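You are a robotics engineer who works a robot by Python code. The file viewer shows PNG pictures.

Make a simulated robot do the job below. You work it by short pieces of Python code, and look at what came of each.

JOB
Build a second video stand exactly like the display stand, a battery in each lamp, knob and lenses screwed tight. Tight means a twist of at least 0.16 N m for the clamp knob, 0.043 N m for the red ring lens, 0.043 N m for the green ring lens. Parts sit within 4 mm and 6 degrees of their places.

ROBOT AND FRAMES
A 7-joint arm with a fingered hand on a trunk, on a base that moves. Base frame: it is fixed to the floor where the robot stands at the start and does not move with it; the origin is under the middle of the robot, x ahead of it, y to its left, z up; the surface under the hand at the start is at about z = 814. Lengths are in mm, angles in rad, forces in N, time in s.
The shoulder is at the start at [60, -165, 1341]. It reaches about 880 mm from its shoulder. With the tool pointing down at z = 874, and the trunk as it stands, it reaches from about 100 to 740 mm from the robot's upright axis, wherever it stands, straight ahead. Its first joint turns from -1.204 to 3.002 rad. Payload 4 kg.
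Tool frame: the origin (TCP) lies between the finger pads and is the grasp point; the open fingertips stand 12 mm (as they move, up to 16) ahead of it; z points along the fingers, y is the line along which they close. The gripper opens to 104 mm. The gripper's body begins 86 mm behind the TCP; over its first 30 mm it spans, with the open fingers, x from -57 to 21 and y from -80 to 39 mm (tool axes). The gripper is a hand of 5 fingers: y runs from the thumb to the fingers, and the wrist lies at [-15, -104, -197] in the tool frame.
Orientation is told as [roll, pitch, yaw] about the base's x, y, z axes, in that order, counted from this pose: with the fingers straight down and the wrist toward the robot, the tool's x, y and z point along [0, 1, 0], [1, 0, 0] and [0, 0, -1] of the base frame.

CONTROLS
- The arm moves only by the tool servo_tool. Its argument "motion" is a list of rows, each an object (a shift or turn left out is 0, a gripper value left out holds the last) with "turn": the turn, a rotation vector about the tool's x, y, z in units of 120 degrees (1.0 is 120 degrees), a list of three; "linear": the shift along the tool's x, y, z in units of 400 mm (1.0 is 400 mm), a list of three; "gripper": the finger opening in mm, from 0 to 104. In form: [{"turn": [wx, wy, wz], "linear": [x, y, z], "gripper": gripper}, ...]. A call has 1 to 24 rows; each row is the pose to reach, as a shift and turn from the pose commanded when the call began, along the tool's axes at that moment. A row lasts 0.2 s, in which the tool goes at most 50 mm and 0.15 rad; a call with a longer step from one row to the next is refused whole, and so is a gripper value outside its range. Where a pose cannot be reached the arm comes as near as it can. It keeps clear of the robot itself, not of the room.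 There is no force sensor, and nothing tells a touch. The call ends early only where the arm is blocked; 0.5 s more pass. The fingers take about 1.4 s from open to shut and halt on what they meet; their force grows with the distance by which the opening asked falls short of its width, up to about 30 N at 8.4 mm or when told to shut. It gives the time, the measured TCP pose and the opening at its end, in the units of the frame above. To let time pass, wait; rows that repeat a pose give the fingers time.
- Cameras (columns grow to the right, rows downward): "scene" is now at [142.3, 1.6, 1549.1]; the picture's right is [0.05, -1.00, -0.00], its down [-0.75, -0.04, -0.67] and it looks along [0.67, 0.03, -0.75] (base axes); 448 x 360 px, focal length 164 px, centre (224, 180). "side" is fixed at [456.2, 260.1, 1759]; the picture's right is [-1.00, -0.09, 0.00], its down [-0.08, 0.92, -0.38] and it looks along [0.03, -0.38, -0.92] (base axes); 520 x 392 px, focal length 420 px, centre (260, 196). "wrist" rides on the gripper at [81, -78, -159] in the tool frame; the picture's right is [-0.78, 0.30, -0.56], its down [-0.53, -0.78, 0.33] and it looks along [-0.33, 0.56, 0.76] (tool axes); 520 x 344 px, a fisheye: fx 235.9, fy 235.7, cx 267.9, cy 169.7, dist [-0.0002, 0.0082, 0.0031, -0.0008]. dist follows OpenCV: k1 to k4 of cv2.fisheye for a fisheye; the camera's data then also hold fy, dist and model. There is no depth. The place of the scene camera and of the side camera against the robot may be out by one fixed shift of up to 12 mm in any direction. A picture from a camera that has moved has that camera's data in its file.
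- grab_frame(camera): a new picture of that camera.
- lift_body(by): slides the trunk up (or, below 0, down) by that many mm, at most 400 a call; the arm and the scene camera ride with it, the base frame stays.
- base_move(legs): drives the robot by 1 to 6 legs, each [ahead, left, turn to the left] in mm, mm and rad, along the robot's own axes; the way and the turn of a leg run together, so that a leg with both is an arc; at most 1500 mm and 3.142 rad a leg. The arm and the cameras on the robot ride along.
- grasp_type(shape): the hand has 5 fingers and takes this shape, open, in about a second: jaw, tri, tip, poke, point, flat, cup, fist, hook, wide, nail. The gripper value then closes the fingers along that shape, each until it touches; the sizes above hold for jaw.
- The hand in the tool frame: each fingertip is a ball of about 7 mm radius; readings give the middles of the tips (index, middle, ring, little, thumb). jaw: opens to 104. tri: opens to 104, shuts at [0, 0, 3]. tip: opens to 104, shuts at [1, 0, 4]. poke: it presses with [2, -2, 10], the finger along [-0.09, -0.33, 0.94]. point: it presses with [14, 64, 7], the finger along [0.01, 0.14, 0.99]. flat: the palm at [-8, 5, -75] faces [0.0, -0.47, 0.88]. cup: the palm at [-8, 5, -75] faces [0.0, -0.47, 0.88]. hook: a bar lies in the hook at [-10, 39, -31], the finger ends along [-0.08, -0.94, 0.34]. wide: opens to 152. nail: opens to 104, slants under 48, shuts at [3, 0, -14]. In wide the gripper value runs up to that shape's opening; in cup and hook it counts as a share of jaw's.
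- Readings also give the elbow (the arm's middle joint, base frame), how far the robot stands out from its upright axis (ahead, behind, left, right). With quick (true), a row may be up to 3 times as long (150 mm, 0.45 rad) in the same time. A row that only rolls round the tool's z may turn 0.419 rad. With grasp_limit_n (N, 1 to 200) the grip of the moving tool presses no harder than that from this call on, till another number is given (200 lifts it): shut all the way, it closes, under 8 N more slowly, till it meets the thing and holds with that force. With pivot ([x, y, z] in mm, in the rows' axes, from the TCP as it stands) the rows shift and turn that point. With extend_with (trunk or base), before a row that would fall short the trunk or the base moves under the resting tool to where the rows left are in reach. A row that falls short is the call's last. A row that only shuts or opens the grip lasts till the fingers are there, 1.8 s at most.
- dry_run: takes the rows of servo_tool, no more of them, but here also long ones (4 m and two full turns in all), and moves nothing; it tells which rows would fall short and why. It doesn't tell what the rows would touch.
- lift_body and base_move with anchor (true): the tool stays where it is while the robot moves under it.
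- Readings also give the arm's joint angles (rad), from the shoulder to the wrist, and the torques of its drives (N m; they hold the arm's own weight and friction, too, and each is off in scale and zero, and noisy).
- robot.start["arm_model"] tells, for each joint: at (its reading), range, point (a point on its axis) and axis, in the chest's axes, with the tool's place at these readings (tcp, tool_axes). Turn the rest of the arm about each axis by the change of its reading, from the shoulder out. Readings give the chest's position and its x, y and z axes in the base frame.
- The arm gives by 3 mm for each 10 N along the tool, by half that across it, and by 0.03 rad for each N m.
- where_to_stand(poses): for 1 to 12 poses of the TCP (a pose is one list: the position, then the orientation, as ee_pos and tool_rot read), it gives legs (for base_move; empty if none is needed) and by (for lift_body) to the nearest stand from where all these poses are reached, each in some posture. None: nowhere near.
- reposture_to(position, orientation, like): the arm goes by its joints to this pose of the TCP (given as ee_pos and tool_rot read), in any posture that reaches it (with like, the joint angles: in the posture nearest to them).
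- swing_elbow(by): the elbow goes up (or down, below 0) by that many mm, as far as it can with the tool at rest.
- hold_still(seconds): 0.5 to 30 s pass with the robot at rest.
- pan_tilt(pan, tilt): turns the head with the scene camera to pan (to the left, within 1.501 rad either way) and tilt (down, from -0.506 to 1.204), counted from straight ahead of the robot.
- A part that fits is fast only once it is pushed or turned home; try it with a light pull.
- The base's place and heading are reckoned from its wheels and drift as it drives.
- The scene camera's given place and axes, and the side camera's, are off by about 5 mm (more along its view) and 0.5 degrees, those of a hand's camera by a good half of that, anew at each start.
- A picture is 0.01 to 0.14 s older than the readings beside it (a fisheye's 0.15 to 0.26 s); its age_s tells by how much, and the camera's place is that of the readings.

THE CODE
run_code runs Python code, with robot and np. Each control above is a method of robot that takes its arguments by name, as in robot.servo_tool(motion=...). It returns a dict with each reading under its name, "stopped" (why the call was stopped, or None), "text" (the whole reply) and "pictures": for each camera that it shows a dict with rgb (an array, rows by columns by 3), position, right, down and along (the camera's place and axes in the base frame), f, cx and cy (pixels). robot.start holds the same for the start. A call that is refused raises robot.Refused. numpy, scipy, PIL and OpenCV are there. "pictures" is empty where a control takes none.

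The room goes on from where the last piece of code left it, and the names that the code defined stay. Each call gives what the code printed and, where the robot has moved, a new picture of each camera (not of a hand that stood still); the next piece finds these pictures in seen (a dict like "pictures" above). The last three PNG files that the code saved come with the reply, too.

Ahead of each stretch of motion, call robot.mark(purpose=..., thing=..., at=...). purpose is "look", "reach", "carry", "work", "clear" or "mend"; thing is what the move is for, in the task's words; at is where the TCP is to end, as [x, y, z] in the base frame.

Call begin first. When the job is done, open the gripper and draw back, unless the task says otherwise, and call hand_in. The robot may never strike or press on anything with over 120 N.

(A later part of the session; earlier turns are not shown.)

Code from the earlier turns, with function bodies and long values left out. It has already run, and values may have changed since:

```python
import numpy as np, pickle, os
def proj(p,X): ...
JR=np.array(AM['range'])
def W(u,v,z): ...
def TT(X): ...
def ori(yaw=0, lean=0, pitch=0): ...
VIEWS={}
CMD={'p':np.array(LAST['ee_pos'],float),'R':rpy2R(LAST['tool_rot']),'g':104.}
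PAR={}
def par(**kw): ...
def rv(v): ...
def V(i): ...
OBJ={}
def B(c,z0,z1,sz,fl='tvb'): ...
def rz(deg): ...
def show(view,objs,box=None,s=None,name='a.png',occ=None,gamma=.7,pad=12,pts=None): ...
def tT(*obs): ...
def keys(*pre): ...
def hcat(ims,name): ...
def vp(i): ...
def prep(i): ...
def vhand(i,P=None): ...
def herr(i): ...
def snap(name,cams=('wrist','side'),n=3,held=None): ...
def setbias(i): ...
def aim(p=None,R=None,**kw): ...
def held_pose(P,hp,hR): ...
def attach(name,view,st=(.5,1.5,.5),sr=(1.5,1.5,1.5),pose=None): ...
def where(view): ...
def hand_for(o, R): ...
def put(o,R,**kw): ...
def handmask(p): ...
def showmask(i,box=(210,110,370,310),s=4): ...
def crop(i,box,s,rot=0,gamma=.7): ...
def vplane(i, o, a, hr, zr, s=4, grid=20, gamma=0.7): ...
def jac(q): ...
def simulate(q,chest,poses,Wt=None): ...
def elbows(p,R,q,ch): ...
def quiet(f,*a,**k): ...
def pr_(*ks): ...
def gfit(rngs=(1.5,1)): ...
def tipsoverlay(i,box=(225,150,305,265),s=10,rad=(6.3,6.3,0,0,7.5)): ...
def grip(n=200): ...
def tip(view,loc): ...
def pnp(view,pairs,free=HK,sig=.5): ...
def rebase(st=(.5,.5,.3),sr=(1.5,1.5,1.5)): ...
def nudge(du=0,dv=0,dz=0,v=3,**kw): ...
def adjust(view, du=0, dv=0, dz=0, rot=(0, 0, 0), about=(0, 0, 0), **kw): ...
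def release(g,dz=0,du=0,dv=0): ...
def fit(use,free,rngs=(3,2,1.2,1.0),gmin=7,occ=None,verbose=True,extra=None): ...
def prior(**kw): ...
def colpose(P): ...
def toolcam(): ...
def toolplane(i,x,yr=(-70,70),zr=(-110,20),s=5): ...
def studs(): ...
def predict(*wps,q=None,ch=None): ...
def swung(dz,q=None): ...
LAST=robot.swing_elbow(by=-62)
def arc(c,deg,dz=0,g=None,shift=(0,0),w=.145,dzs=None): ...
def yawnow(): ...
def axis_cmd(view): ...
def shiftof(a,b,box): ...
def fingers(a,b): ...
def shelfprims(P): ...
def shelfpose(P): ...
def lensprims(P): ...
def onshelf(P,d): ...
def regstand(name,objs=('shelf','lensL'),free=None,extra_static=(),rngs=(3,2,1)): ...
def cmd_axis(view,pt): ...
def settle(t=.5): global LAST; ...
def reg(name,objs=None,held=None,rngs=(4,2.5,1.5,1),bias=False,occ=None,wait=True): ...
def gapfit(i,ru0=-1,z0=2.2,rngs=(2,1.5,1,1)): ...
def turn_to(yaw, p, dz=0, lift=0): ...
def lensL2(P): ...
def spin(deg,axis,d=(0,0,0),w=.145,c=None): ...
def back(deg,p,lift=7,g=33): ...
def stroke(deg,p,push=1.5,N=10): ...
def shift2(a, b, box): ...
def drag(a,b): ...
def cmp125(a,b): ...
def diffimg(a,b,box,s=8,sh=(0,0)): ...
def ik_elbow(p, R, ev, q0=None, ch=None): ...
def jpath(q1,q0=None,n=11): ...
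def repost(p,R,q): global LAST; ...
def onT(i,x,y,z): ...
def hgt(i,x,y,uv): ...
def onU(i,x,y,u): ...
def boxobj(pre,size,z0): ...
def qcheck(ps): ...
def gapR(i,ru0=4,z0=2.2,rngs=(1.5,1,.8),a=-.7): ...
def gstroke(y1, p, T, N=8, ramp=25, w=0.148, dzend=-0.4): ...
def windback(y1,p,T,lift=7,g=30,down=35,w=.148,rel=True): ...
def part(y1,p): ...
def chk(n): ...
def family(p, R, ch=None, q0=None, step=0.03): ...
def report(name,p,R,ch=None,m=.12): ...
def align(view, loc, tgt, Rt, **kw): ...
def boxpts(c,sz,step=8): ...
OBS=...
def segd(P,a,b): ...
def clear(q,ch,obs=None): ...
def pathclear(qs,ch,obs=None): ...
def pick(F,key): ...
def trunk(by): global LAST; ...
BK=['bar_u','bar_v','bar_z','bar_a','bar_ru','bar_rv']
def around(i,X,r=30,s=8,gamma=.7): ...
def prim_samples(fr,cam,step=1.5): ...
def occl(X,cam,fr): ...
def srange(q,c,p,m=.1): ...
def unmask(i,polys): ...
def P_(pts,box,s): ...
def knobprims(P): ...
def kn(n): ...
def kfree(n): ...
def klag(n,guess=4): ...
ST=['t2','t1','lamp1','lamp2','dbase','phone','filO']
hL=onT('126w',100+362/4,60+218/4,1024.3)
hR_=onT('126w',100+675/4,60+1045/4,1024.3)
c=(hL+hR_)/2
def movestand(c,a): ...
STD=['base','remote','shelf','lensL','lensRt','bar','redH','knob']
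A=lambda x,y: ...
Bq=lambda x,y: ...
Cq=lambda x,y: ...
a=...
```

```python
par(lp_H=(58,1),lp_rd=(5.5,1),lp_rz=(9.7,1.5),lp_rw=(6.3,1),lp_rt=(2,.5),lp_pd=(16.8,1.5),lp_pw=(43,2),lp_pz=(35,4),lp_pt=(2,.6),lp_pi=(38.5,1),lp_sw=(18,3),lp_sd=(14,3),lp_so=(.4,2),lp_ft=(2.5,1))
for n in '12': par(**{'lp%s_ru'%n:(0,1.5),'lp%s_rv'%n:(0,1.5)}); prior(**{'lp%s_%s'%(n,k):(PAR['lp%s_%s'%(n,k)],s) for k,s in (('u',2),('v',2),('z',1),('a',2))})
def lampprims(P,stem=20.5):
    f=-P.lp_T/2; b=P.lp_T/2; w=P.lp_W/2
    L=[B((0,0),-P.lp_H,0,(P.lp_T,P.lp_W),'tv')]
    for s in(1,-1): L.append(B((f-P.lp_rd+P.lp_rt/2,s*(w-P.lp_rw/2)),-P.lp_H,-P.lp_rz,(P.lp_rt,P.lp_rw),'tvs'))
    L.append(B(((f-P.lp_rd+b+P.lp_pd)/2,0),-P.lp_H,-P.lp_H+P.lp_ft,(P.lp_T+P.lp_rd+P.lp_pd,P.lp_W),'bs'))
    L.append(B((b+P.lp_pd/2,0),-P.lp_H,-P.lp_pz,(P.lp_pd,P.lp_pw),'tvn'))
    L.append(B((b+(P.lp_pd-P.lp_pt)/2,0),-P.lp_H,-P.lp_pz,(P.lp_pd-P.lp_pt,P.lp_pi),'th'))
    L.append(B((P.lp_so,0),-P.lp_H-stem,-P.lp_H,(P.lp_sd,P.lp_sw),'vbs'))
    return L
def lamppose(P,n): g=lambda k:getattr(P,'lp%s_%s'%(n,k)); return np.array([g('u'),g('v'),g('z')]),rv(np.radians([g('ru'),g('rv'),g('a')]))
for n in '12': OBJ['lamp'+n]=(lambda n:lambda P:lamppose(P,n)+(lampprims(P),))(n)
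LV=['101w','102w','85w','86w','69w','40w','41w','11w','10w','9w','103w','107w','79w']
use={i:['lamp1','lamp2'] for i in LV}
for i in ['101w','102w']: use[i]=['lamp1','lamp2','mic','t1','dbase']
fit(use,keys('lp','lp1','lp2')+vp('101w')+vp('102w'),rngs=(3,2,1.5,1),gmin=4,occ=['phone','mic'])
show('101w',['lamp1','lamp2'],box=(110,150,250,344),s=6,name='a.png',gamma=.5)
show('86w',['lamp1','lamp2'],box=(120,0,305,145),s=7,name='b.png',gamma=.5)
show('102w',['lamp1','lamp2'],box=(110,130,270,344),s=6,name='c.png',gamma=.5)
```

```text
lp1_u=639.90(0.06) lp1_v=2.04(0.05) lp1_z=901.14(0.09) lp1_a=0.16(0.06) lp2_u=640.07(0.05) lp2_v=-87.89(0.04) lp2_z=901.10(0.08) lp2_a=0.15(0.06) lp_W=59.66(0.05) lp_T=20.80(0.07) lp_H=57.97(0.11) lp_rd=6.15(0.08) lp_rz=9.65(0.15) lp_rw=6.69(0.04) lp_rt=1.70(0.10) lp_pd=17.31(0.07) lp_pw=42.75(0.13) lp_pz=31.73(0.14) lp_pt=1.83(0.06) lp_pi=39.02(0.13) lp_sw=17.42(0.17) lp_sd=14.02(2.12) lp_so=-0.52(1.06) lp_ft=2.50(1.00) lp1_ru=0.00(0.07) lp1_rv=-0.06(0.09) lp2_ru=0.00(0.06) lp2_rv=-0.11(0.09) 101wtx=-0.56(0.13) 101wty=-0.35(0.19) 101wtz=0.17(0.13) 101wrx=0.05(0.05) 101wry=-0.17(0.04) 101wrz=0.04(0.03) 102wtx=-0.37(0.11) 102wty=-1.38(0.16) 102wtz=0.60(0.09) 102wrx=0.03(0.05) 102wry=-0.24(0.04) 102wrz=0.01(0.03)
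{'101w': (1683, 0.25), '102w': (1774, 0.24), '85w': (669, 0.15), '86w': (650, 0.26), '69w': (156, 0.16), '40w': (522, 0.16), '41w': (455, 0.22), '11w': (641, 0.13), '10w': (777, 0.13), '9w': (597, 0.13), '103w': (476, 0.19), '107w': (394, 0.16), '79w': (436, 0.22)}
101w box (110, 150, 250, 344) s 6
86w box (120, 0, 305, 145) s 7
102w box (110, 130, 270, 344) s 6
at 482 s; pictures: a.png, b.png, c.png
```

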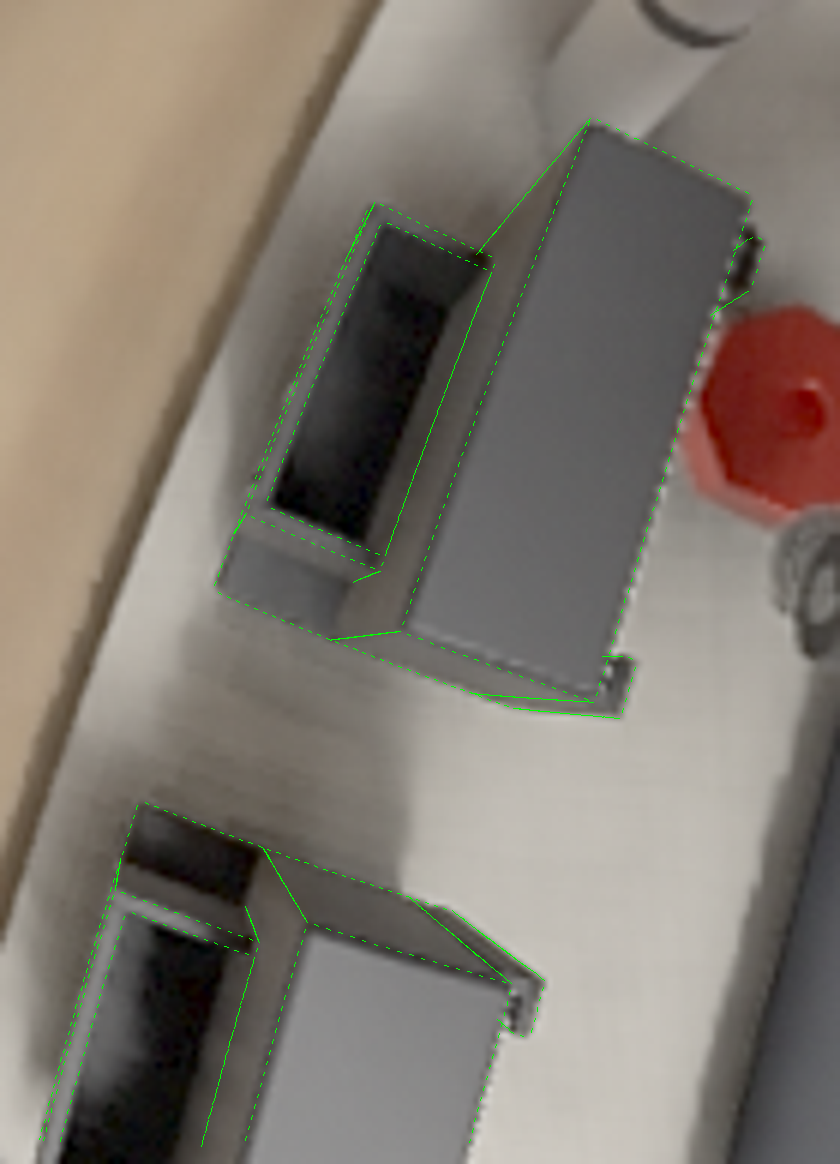

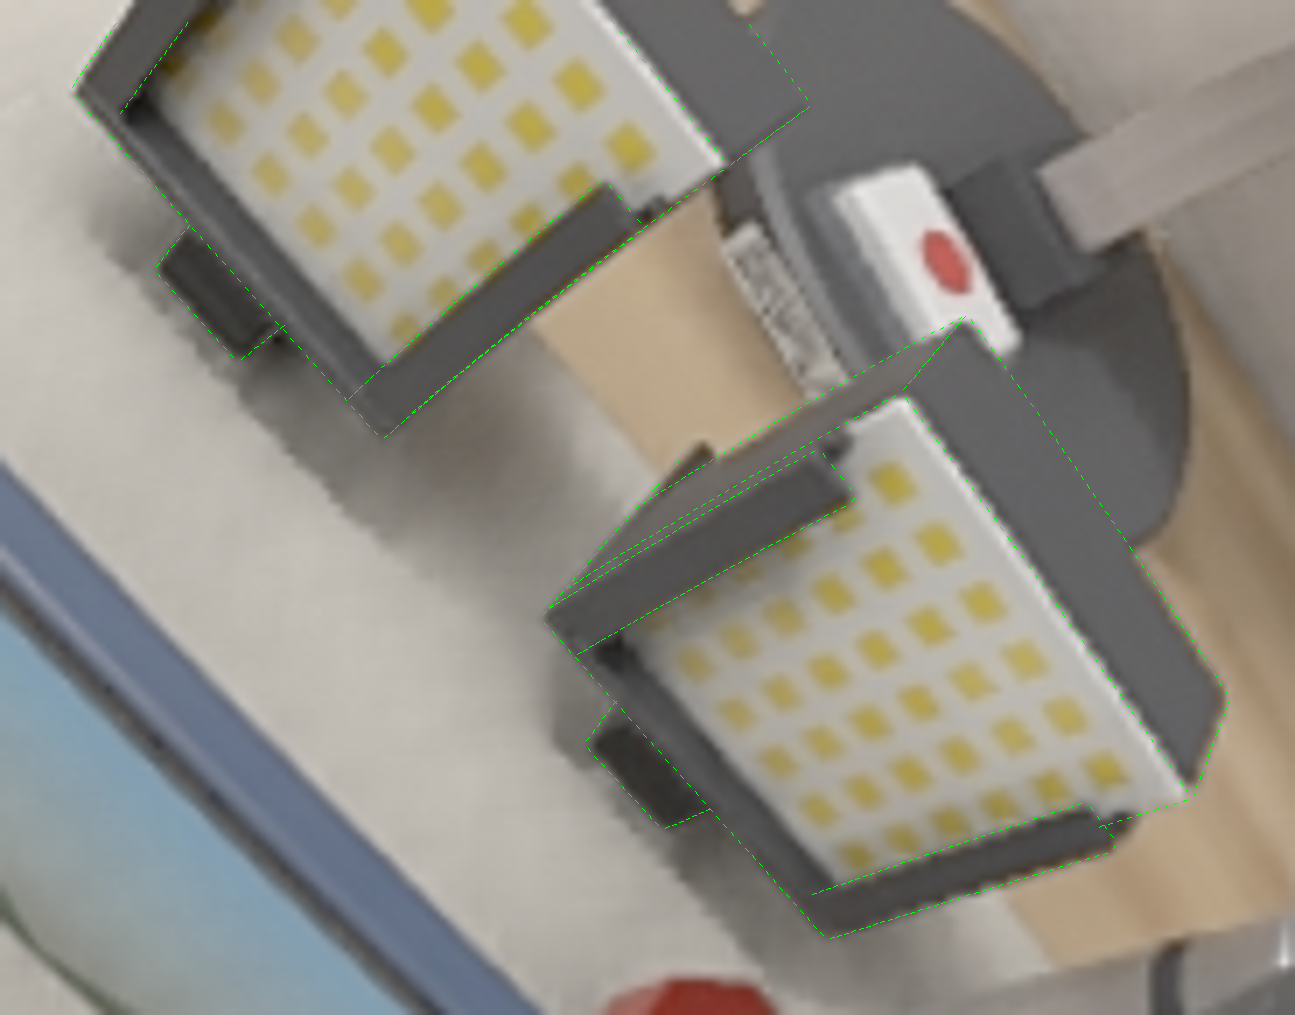

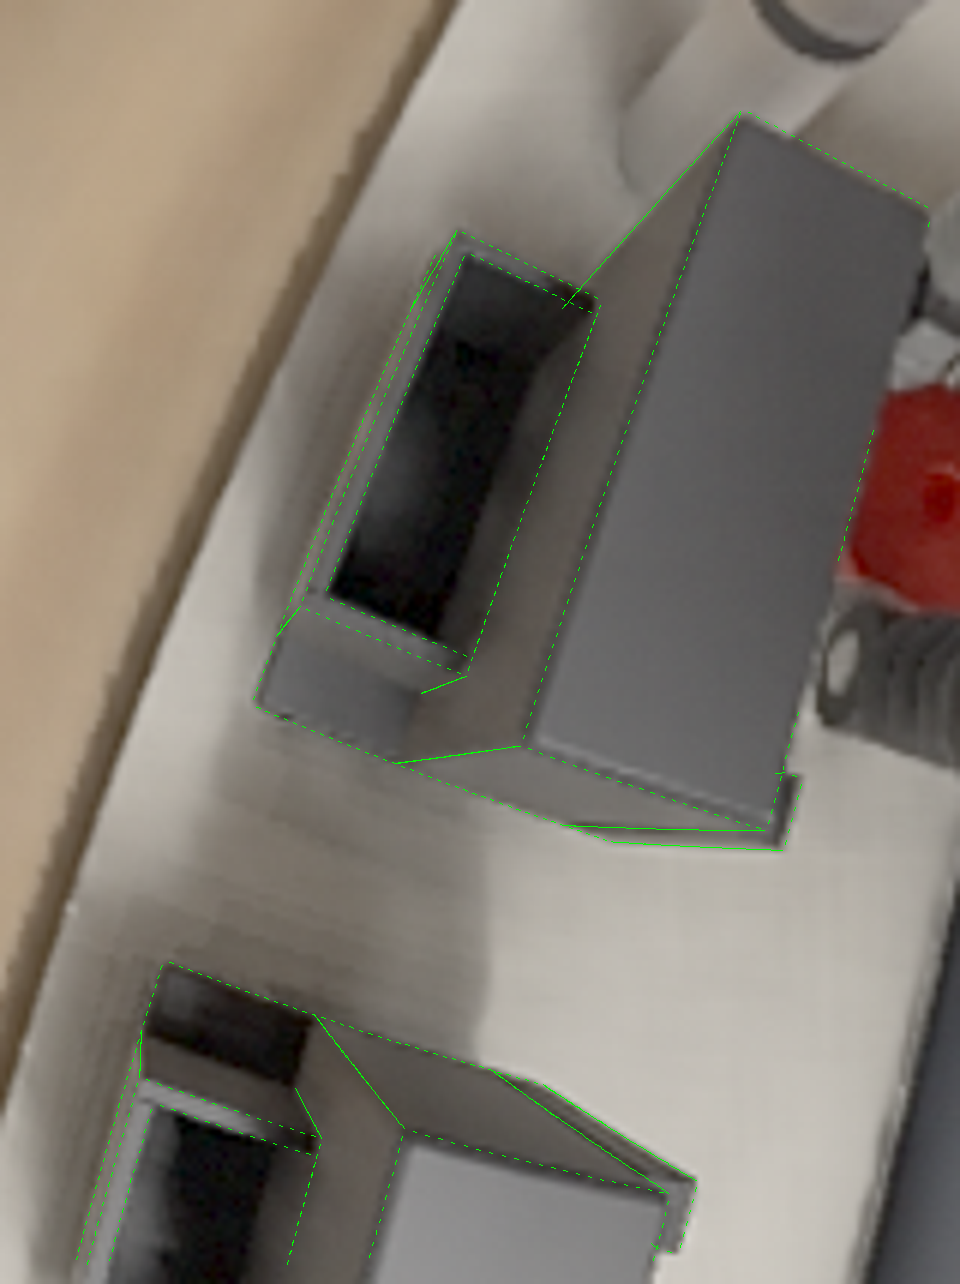

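```python
import inspect
snap('127',cams=('wrist','side','scene'))
print([k for k in VIEWS if k.startswith('127')])
crop('127s',(0,0,520,392),2).save('a.png')
crop('102w',(0,0,520,344),2).save('b.png')
crop('69w',(0,0,520,344),2).save('c.png')
print({k:round(v,2) for k,v in PAR.items() if k.startswith(('fO','fB','fi','mi','mc'))})
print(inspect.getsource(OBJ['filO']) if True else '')
```

```text
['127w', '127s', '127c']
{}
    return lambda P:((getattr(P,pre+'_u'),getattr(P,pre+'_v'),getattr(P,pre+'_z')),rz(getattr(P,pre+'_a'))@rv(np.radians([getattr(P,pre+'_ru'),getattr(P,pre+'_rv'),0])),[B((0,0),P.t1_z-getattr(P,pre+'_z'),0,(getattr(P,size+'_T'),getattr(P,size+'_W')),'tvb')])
at 482 s; pictures: a.png, b.png, c.png
```

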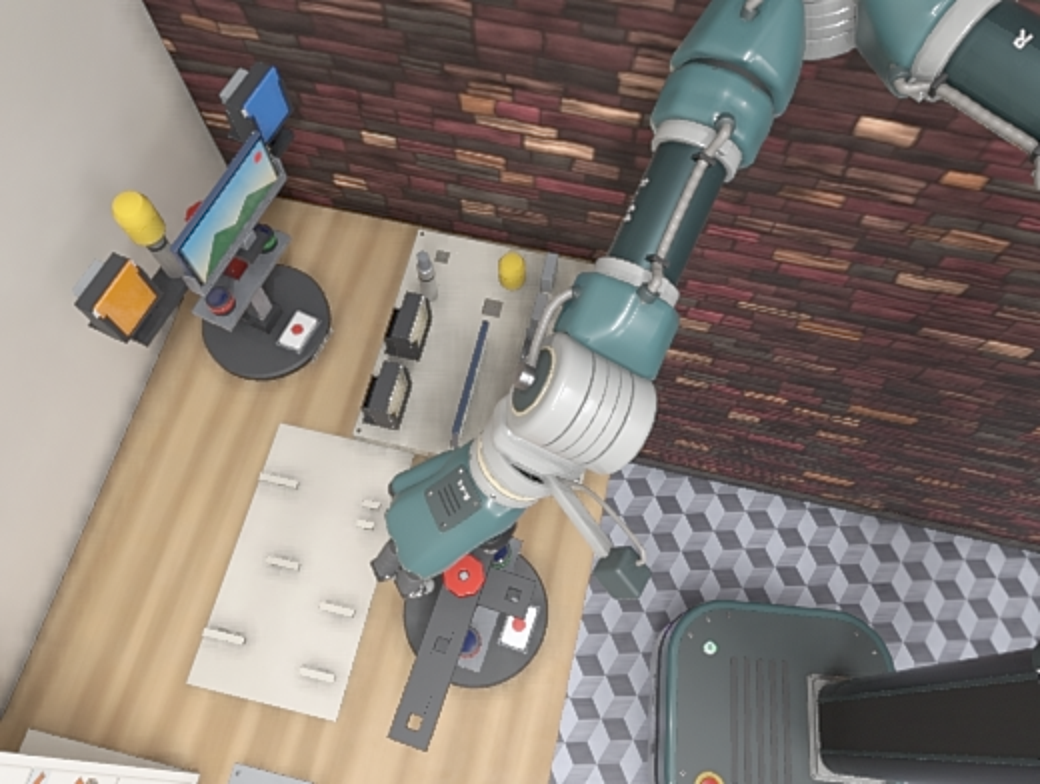

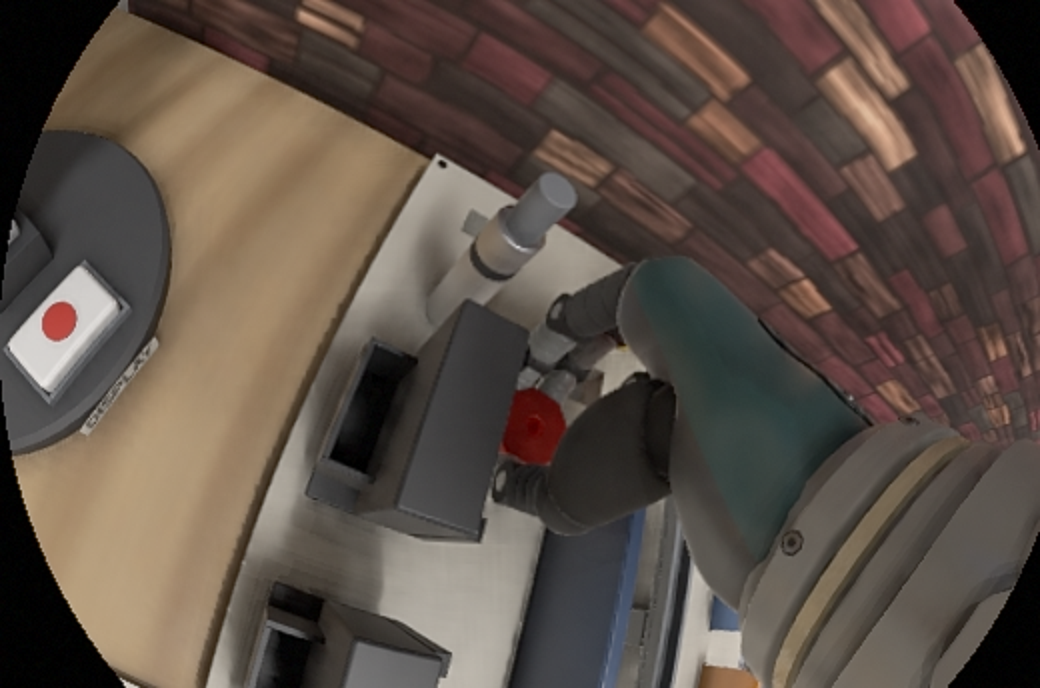

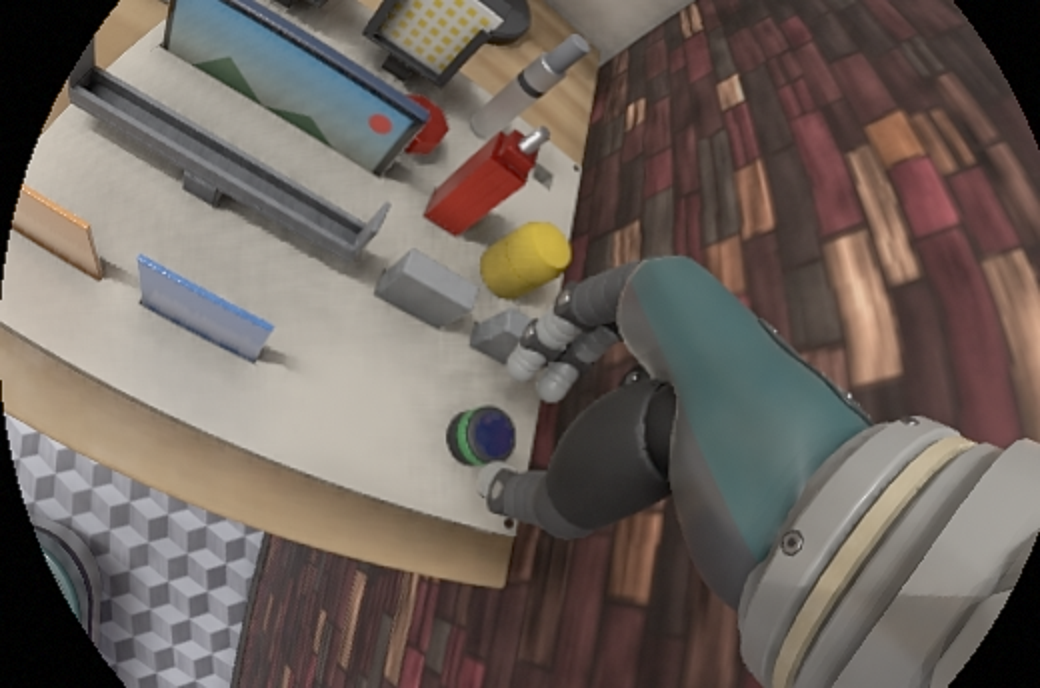

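```python
hcat([crop('127s',(30,115,100,185),9),crop('127s',(95,20,165,90),9)],'a.png')
ims=[]
for v in ['3w','4w','9w','10w','93w','95w','85w']:
    c=V(v); print(v,TT(c['position']).round())
hcat([around('93w',(860,37,1075),45,7),around('95w',(860,37,1075),45,7)],'b.png')
print([k for k in PAR if k.startswith('f')],[k for k in PAR if k.startswith('m')],[k for k in PAR if k.startswith('d')])
```

```text
3w [ 578.  199. 1022.]
4w [614. 192. 971.]
9w [ 530.   15. 1131.]
10w [ 560.  -58. 1108.]
93w [ 651.  281. 1028.]
95w [ 650.  281. 1027.]
85w [ 481.  -21. 1048.]
93w (471, 83, 561, 173) [ 651.  281. 1028.]
95w (470, 81, 560, 171) [ 650.  281. 1027.]
['f_T', 'f_W', 'fb_u', 'fb_v', 'fb_z', 'fb_a', 'fb_ru', 'fb_rv', 'fo_u', 'fo_v', 'fo_z', 'fo_a', 'fo_ru', 'fo_rv'] ['m_u', 'm_v', 'm_z', 'm_a', 'm_D', 'm_L', 'm_d', 'm_t'] ['d_u', 'd_v', 'd_a', 'd_z', 'd_rz', 'ds_z', 'db_z', 'dl_H', 'dk_z', 'dk_a', 'dk_hd']
at 482 s; pictures: a.png, b.png
```

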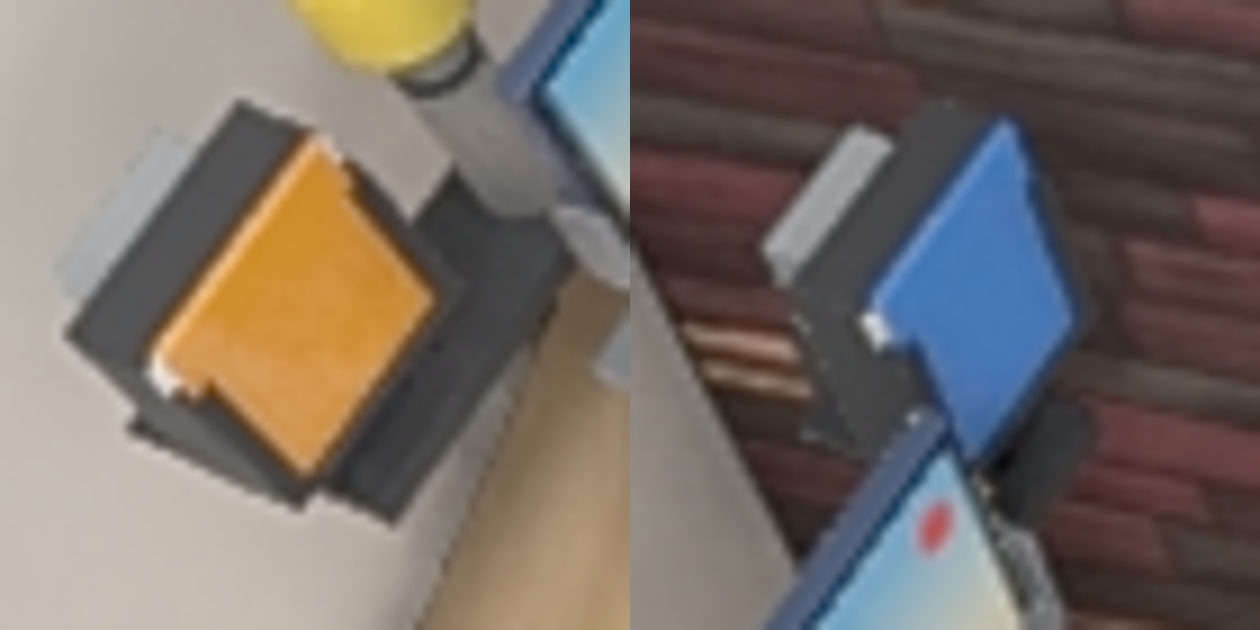

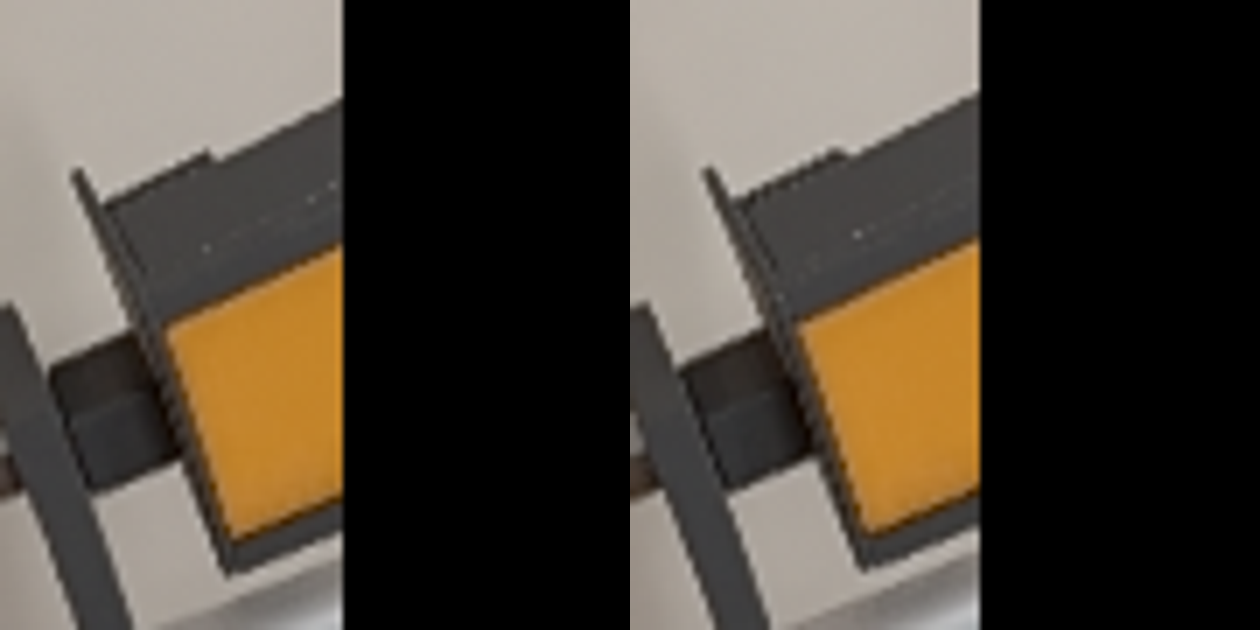

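```python
print({k:round(PAR[k],2) for k in ['f_T','f_W','fb_u','fb_v','fb_z','fb_a','fb_ru','fb_rv','fo_u','fo_v','fo_z','fo_a','fo_ru','fo_rv','m_u','m_v','m_z','m_D','m_L','m_d','m_t','d_u','d_v','d_a','d_z','db_z','dl_H']})
print(list(OBJ))
def fullprims(P,bat=True,fil=True):
    L=lampprims(P)
    if bat: L.append(B((P.lb_o,0),-P.lp_H+P.lp_ft,P.lb_z,(P.bt_T,P.bt_W),'tv'))
    if fil: L.append(B((P.lf_o,0),-P.lp_H+P.lp_ft,P.lf_z,(P.f_T,P.f_W),'tv'))
    return L
par(lb_o=(18.2,.5),lb_z=(-3,8),lf_o=(-12.5,.7),lf_z=(6,5))
for n,s in(('L',1),('R',-1)):
    c=np.array([PAR['d_u'],PAR['d_v'],0])+rz(PAR['d_a'])@[0,s*122,0]
    par(**{'lp%s_u'%n:(c[0],4),'lp%s_v'%n:(c[1],4),'lp%s_z'%n:(1102.6,2),'lp%s_a'%n:(PAR['d_a'],1),'lp%s_ru'%n:(0,.5),'lp%s_rv'%n:(0,.5)})
    OBJ['dlamp'+n]=(lambda n:lambda P:(*lamppose(P,n),fullprims(P)))(n)
hcat([show('127s',['dlampL'],name=None,s=10),show('127s',['dlampR'],name=None,s=10)],'a.png')
ok=[]
for v in VIEWS:
    if v.endswith('w'):
        try:
            c=V(v); X=W(PAR['lpL_u'],PAR['lpL_v'],1100); uv=proj(c,X)[0]; d=np.linalg.norm(c['position']-X)
            if 15<uv[0]<505 and 15<uv[1]<330 and (X-c['position'])@c['along']>0: ok.append((v,TT(c['position']).round().tolist(),uv.round().tolist()))
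        except Exception as e: pass
for o in ok: print(o)
```

```text
{'f_T': 2.33, 'f_W': 53.47, 'fb_u': 441.52, 'fb_v': -73.18, 'fb_z': 862.96, 'fb_a': 0.2, 'fb_ru': 0.18, 'fb_rv': 3.35, 'fo_u': 440.92, 'fo_v': 1.29, 'fo_z': 864.04, 'fo_a': 0.16, 'fo_ru': -0.16, 'fo_rv': 2.46, 'm_u': 640.05, 'm_v': -157.8, 'm_z': 823.14, 'm_D': 19.64, 'm_L': 73.9, 'm_d': 13.81, 'm_t': 93.79, 'd_u': 835.3, 'd_v': -82.55, 'd_a': -12.02, 'd_z': 812.91, 'db_z': 1024.13, 'dl_H': 19.34}
['bar', 'shelf', 'base', 'remote', 't2', 't1', 'dbase', 'col', 'red', 'mic', 'lensR', 'lensG', 'lamp1', 'lamp2', 'col0', 'dot', 'dshelf', 'dbar', 'shelf0', 'lensL', 'lensL2', 'bat1', 'bat2', 'filB', 'filO', 'phone', 'lensRt', 'redH', 'knob', 'dknob']
127s box (22, 114, 92, 183) s 10
127s box (97, 18, 158, 87) s 10
('1w', [398.0, 217.0, 1282.0], [370.0, 101.0])
('2w', [547.0, 178.0, 1123.0], [415.0, 47.0])
('0w', [415.0, 19.0, 1283.0], [302.0, 34.0])
('3w', [578.0, 199.0, 1022.0], [473.0, 18.0])
('3bw', [577.0, 200.0, 1022.0], [473.0, 18.0])
('6w', [367.0, 310.0, 999.0], [467.0, 37.0])
('7w', [365.0, 309.0, 990.0], [468.0, 39.0])
('8w', [368.0, 308.0, 1031.0], [455.0, 46.0])
('13w', [420.0, 335.0, 1080.0], [416.0, 90.0])
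('14w', [418.0, 331.0, 1071.0], [418.0, 81.0])
('15w', [418.0, 333.0, 1065.0], [419.0, 80.0])
('16w', [418.0, 333.0, 1066.0], [420.0, 79.0])
('16bw', [419.0, 333.0, 1066.0], [420.0, 80.0])
('18w', [428.0, 325.0, 1081.0], [388.0, 28.0])
('19w', [428.0, 326.0, 1080.0], [389.0, 29.0])
('20w', [432.0, 329.0, 1077.0], [387.0, 22.0])
('21w', [435.0, 329.0, 1077.0], [384.0, 19.0])
('22w', [436.0, 329.0, 1078.0], [383.0, 18.0])
('23w', [436.0, 329.0, 1077.0], [382.0, 17.0])
('28w', [561.0, 353.0, 1045.0], [504.0, 112.0])
('31w', [459.0, 283.0, 1148.0], [423.0, 78.0])
('32w', [407.0, 277.0, 1125.0], [428.0, 56.0])
('33w', [407.0, 276.0, 1119.0], [430.0, 54.0])
('34w', [407.0, 276.0, 1096.0], [439.0, 48.0])
('35w', [408.0, 277.0, 1098.0], [439.0, 48.0])
('36w', [408.0, 276.0, 1101.0], [438.0, 49.0])
('37w', [409.0, 278.0, 1096.0], [436.0, 44.0])
('38w', [410.0, 279.0, 1098.0], [436.0, 45.0])
('39w', [392.0, 190.0, 1152.0], [387.0, 23.0])
('45w', [372.0, 246.0, 1112.0], [502.0, 229.0])
('59w', [372.0, 252.0, 1111.0], [500.0, 248.0])
('62w', [373.0, 278.0, 1108.0], [489.0, 199.0])
('63w', [392.0, 322.0, 1105.0], [459.0, 112.0])
('82w', [391.0, 219.0, 1113.0], [440.0, 68.0])
('87w', [418.0, 334.0, 1161.0], [382.0, 95.0])
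('88w', [413.0, 332.0, 1148.0], [386.0, 96.0])
('89w', [414.0, 333.0, 1140.0], [390.0, 96.0])
('90w', [413.0, 332.0, 1126.0], [394.0, 94.0])
('91w', [414.0, 332.0, 1128.0], [395.0, 94.0])
('92w', [414.0, 332.0, 1128.0], [395.0, 94.0])
('96w', [395.0, 281.0, 1209.0], [392.0, 76.0])
('97w', [395.0, 284.0, 1195.0], [397.0, 72.0])
('98w', [395.0, 284.0, 1189.0], [399.0, 70.0])
('99w', [394.0, 282.0, 1186.0], [400.0, 69.0])
('100w', [395.0, 280.0, 1219.0], [389.0, 75.0])
('111w', [383.0, 191.0, 1204.0], [457.0, 242.0])
('112w', [409.0, 273.0, 1204.0], [408.0, 94.0])
('114w', [393.0, 153.0, 1205.0], [458.0, 315.0])
('115w', [386.0, 230.0, 1204.0], [442.0, 173.0])
('116w', [422.0, 286.0, 1204.0], [388.0, 66.0])
('119w', [382.0, 202.0, 1204.0], [455.0, 224.0])
('123w', [390.0, 162.0, 1204.0], [460.0, 298.0])
('124w', [384.0, 184.0, 1203.0], [458.0, 254.0])
('125w', [382.0, 214.0, 1202.0], [450.0, 203.0])
('126w', [384.0, 213.0, 1241.0], [432.0, 205.0])
('127w', [384.0, 213.0, 1241.0], [433.0, 205.0])
at 482 s; pictures: a.png
```

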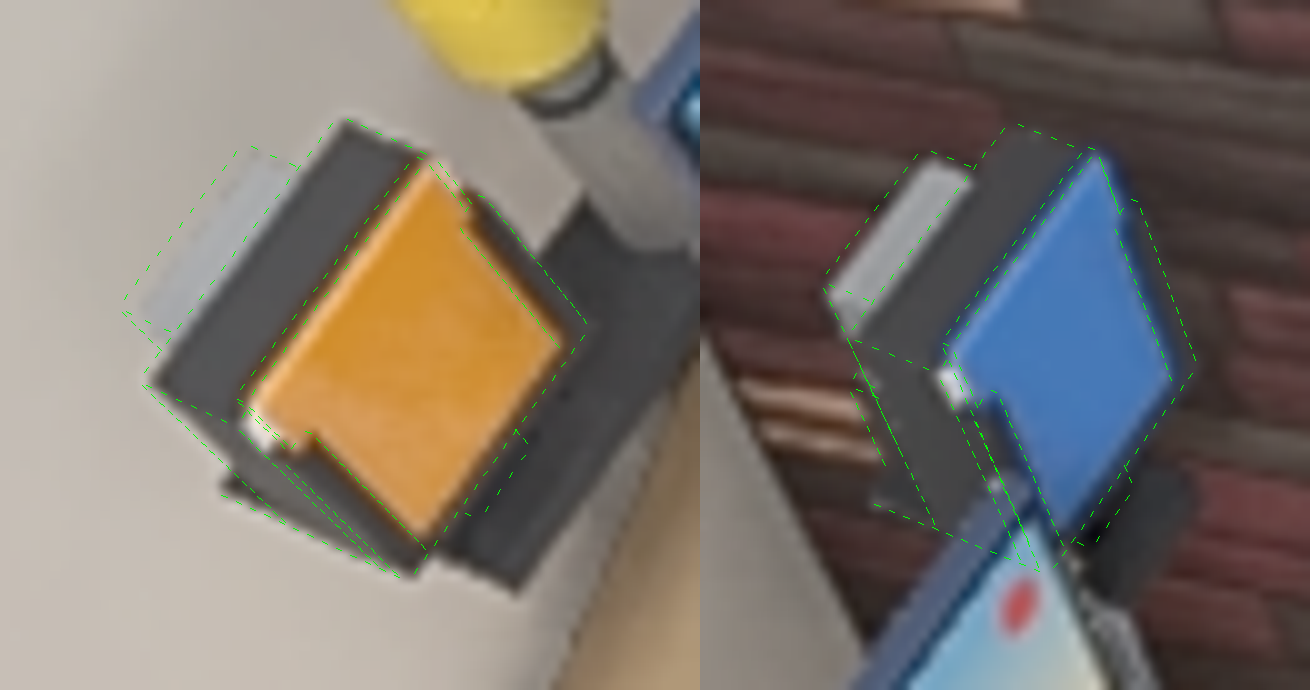

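```python
U={'127s':['dlampL','dlampR'],'3w':['dlampL'],'2w':['dlampL'],'1w':['dlampL'],'28w':['dlampL'],'93w':['dlampL'],'95w':['dlampL']}
fr=['lp%s_%s'%(n,k) for n in 'LR' for k in('u','v','z','a','ru','rv')]+['lb_z','lf_z','lf_o']
fit(U,fr,rngs=(2,1.5,1,1))
hcat([show('127s',['dlampL'],name=None,s=10),show('127s',['dlampR'],name=None,s=10)],'a.png')
hcat([show('3w',['dlampL'],name=None,s=8),show('2w',['dlampL'],name=None,s=8),show('28w',['dlampL'],name=None,s=8)],'b.png')
```

```text
lpL_u=859.81(0.14) lpL_v=36.43(0.10) lpL_z=1101.81(0.07) lpL_a=-12.06(0.14) lpL_ru=0.07(0.12) lpL_rv=-0.20(0.17) lpR_u=808.96(0.90) lpR_v=-201.04(1.14) lpR_z=1102.30(1.49) lpR_a=-12.32(0.33) lpR_ru=-0.11(0.35) lpR_rv=-0.21(0.29) lb_z=-5.09(0.26) lf_z=4.70(0.13) lf_o=-12.86(0.21)
{'127s': (455, 0.17), '3w': (200, 0.18), '2w': (287, 0.14), '1w': (178, 0.2), '28w': (187, 0.23), '93w': (140, 0.2), '95w': (137, 0.32)}
127s box (23, 114, 93, 183) s 10
127s box (98, 19, 158, 87) s 10
3w box (406, 0, 501, 73) s 8
2w box (356, 15, 443, 100) s 8
28w box (450, 82, 520, 157) s 8
at 482 s; pictures: a.png
```

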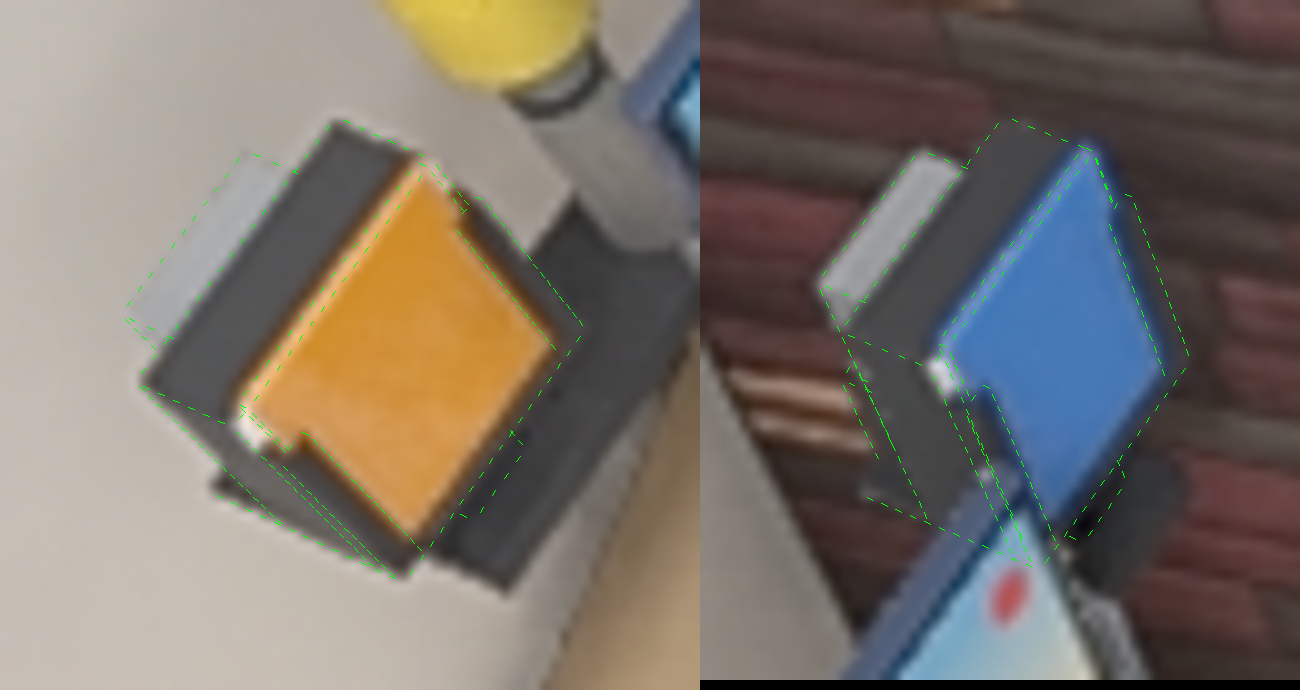

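```python
print(TT(CMD['p']),yawnow(),TT(LAST['elbow']))
for nm,p,R in [('bat1',(499.6,-158,851),ori(0,8)),('bat2',(499.8,-215,851),ori(0,10)),('pock1',(658,2,915),ori(0,0)),('pock1 hi',(658,2,965),ori(0,0)),('pock2',(658,-88,915),ori(0,0)),('filO',(441,1,862),ori(0,0)),('filB',(441,-73,862),ori(0,0)),('rail1',(627,2,965),ori(0,0)),
   ('l1 +90',(637,2,893),ori(90,0)),('l1 +90 lean15',(637,2,893),ori(90,15)),('l1 -90',(637,2,893),ori(-90,0)),('l2 -90',(637,-88,893),ori(-90,0)),('l2 +90 lean15',(637,-88,893),ori(90,15)),
   ('L +85',(498,325,1120),ori(85,0)),('L +85 l15',(498,325,1120),ori(85,15)),('L -95',(498,325,1120),ori(-95,0)),('R +85',(477,82,1120),ori(85,0)),('R +85 l15',(477,82,1120),ori(85,15)),('R -95',(477,82,1120),ori(-95,0)),('R -95 l-15',(477,82,1120),ori(-95,-15))]:
    report(nm,p,R)
print(JR)
```

```text
[ 493.  200. 1078.] 37.99999999999999 [ 330.49 -167.5  1374.8 ]
bat1 best 1.07 [  93. -182. 1150.] q6 -0.69 | ok v (np.float64(-182.0), np.float64(48.0)) z (np.float64(1070.0), np.float64(1150.0))
bat2 best 1.06 [  89. -170. 1140.] q6 -0.68 | ok v (np.float64(-182.0), np.float64(4.0)) z (np.float64(1076.0), np.float64(1150.0))
pock1 best 1.13 [ 288. -147. 1232.] q6 -0.7 | ok v (np.float64(-150.0), np.float64(146.0)) z (np.float64(1112.0), np.float64(1354.0))
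pock1 hi best 1.21 [ 295. -169. 1270.] q6 -0.76 | ok v (np.float64(-170.0), np.float64(148.0)) z (np.float64(1114.0), np.float64(1392.0))
pock2 best 1.03 [ 272. -176. 1247.] q6 -0.56 | ok v (np.float64(-179.0), np.float64(89.0)) z (np.float64(1123.0), np.float64(1353.0))
filO best 0.72 [  24.  -81. 1090.] q6 -0.91 | ok v (np.float64(-180.0), np.float64(120.0)) z (np.float64(1067.0), np.float64(1147.0))
filB best 0.79 [  18.  -99. 1098.] q6 -0.86 | ok v (np.float64(-179.0), np.float64(67.0)) z (np.float64(1065.0), np.float64(1147.0))
rail1 best 1.07 [ 248. -170. 1213.] q6 -0.93 | ok v (np.float64(-184.0), np.float64(145.0)) z (np.float64(1099.0), np.float64(1395.0))
l1 +90 out of reach
l1 +90 lean15 best 0.59 [ 320. -113. 1244.] q6 -0.92 | ok v (np.float64(-113.0), np.float64(45.0)) z (np.float64(1170.0), np.float64(1272.0))
l1 -90 best 0.54 [ 358.    2. 1239.] q6 -1.44 | ok v (np.float64(2.0), np.float64(146.0)) z (np.float64(1179.0), np.float64(1291.0))
l2 -90 best 0.57 [ 350.  -51. 1246.] q6 -1.35 | ok v (np.float64(-51.0), np.float64(106.0)) z (np.float64(1173.0), np.float64(1297.0))
l2 +90 lean15 out of reach
L +85 best 0.89 [ 362.  -65. 1280.] q6 -1.1 | ok v (np.float64(-74.0), np.float64(134.0)) z (np.float64(1137.0), np.float64(1519.0))
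L +85 l15 best 0.7 [ 382.  -77. 1398.] q6 -0.65 | ok v (np.float64(-85.0), np.float64(151.0)) z (np.float64(1115.0), np.float64(1531.0))
L -95 best 0.14 [ 364.  184. 1478.] q6 -1.62 | ok v (np.float64(176.0), np.float64(189.0)) z (np.float64(1469.0), np.float64(1482.0))
R +85 best 0.49 [ 227. -181. 1206.] q6 -1.52 | ok v (np.float64(-181.0), np.float64(-94.0)) z (np.float64(1139.0), np.float64(1206.0))
R +85 l15 best 0.49 [ 188. -166. 1166.] q6 -1.49 | ok v (np.float64(-181.0), np.float64(-48.0)) z (np.float64(1103.0), np.float64(1181.0))
R -95 best 0.06 [ 371.  -24. 1536.] q6 -1.42 | ok v None z None
R -95 l-15 best 0.02 [ 168.  176. 1110.] q6 -1.99 | ok v None z None
[[-1.15  2.97]
 [-0.4   2.57]
 [-2.57  2.57]
 [ 0.03  2.51]
 [-2.86  2.86]
 [-2.01  2.01]
 [-3.    3.  ]]
at 482 s; pictures: none, as the robot has not moved
```

```python
ph=W(499.6,-158,905); Rh=ori(0,8)
ch=np.array(LAST['chest position'])
F=family(ph,Rh)
for f in F[::4]: print(f[0].round(2),f[1].round(2),f[2].round())
print(list(OBS),[ (k,OBS[k].min(0).round(),OBS[k].max(0).round()) for k in OBS])
```

```text
[ 1.26 -0.13 -4.09  1.61 -0.37 -1.    4.2 ] -1.53 [ 377.  112. 1292.]
[ 1.36 -0.05 -3.96  1.61 -0.4  -0.95  4.06] -1.39 [ 390.   89. 1321.]
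[ 1.44  0.04 -3.83  1.61 -0.43 -0.89  3.91] -1.27 [ 398.   62. 1348.]
[ 1.52  0.14 -3.71  1.61 -0.45 -0.84  3.75] -1.15 [ 402.   30. 1371.]
[ 1.58  0.25 -3.6   1.61 -0.46 -0.78  3.59] -1.03 [ 400.   -4. 1390.]
[ 1.63  0.36 -3.49  1.61 -0.45 -0.72  3.42] -0.92 [ 394.  -39. 1405.]
[ 1.66  0.47 -3.39  1.61 -0.43 -0.67  3.25] -0.82 [ 384.  -73. 1415.]
[ 1.69  0.58 -3.28  1.61 -0.39 -0.63  3.07] -0.72 [ 370. -105. 1420.]
[ 1.7   0.68 -3.18  1.61 -0.34 -0.59  2.89] -0.62 [ 354. -135. 1420.]
[ 1.7   0.78 -3.08  1.61 -0.28 -0.55  2.71] -0.52 [ 337. -161. 1418.]
[ 1.68  0.87 -2.98  1.61 -0.22 -0.53  2.53] -0.41 [ 319. -183. 1412.]
[ 1.65  0.95 -2.87  1.61 -0.14 -0.51  2.35] -0.3 [ 301. -202. 1404.]
[ 1.61  1.03 -2.75  1.61 -0.07 -0.5   2.17] -0.18 [ 284. -218. 1394.]
[ 1.54  1.09 -2.62  1.61  0.   -0.5   2.01] -0.05 [ 267. -230. 1384.]
[ 1.45  1.15 -2.47  1.61  0.07 -0.5   1.87] 0.1 [ 252. -240. 1373.]
[ 1.35  1.19 -2.31  1.61  0.12 -0.51  1.74] 0.25 [ 238. -248. 1362.]
[ 1.23  1.22 -2.15  1.61  0.17 -0.52  1.62] 0.42 [ 225. -253. 1352.]
[ 1.1   1.25 -1.98  1.61  0.21 -0.53  1.52] 0.59 [ 214. -257. 1342.]
[ 0.93  1.26 -1.76  1.61  0.25 -0.54  1.41] 0.8 [ 202. -261. 1331.]
[ 0.8   1.27 -1.59  1.61  0.28 -0.55  1.33] 0.9 [ 192. -262. 1321.]
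[ 0.66  1.26 -1.41  1.61  0.31 -0.57  1.25] 0.9 [ 183. -263. 1312.]
[ 0.52  1.25 -1.23  1.61  0.34 -0.58  1.17] 0.9 [ 173. -264. 1302.]
[ 0.38  1.23 -1.06  1.61  0.36 -0.6   1.09] 0.9 [ 163. -263. 1290.]
[ 0.26  1.2  -0.88  1.61  0.39 -0.62  0.99] 0.9 [ 152. -261. 1277.]
[ 0.14  1.16 -0.71  1.61  0.41 -0.64  0.89] 0.9 [ 140. -257. 1262.]
[ 0.04  1.1  -0.54  1.61  0.43 -0.68  0.77] 0.9 [ 127. -251. 1243.]
[-0.04  1.02 -0.38  1.61  0.45 -0.72  0.64] 0.9 [ 113. -241. 1221.]
[-0.1   0.92 -0.23  1.61  0.46 -0.76  0.5 ] 0.9 [  99. -225. 1196.]
[-0.13  0.81 -0.1   1.61  0.45 -0.82  0.35] 0.9 [  87. -203. 1170.]
[-0.13  0.69  0.03  1.61  0.44 -0.87  0.19] 0.9 [  79. -176. 1144.]
[-0.12  0.57  0.15  1.61  0.42 -0.93  0.04] 0.9 [  75. -144. 1120.]
[-0.09  0.44  0.27  1.61  0.38 -0.98 -0.11] 0.84 [  77. -109. 1100.]
[-0.04  0.32  0.38  1.61  0.34 -1.03 -0.27] 0.72 [  84.  -71. 1085.]
[ 0.01  0.2   0.5   1.61  0.29 -1.07 -0.42] 0.6 [  96.  -33. 1075.]
[ 0.08  0.09  0.62  1.61  0.23 -1.11 -0.57] 0.5 [ 113.    4. 1071.]
['stand', 'bar', 'tray', 'disp'] [('stand', array([462., 137., 825.]), array([ 510.,  267., 1037.])), ('bar', array([ 434.,   62., 1014.]), array([ 511.,  342., 1024.])), ('tray', array([ 556., -168.,  823.]), array([658.,  32., 917.])), ('disp', array([ 780., -243.,  975.]), array([ 890.,   77., 1145.]))]
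at 482 s; pictures: none, as the robot has not moved
```

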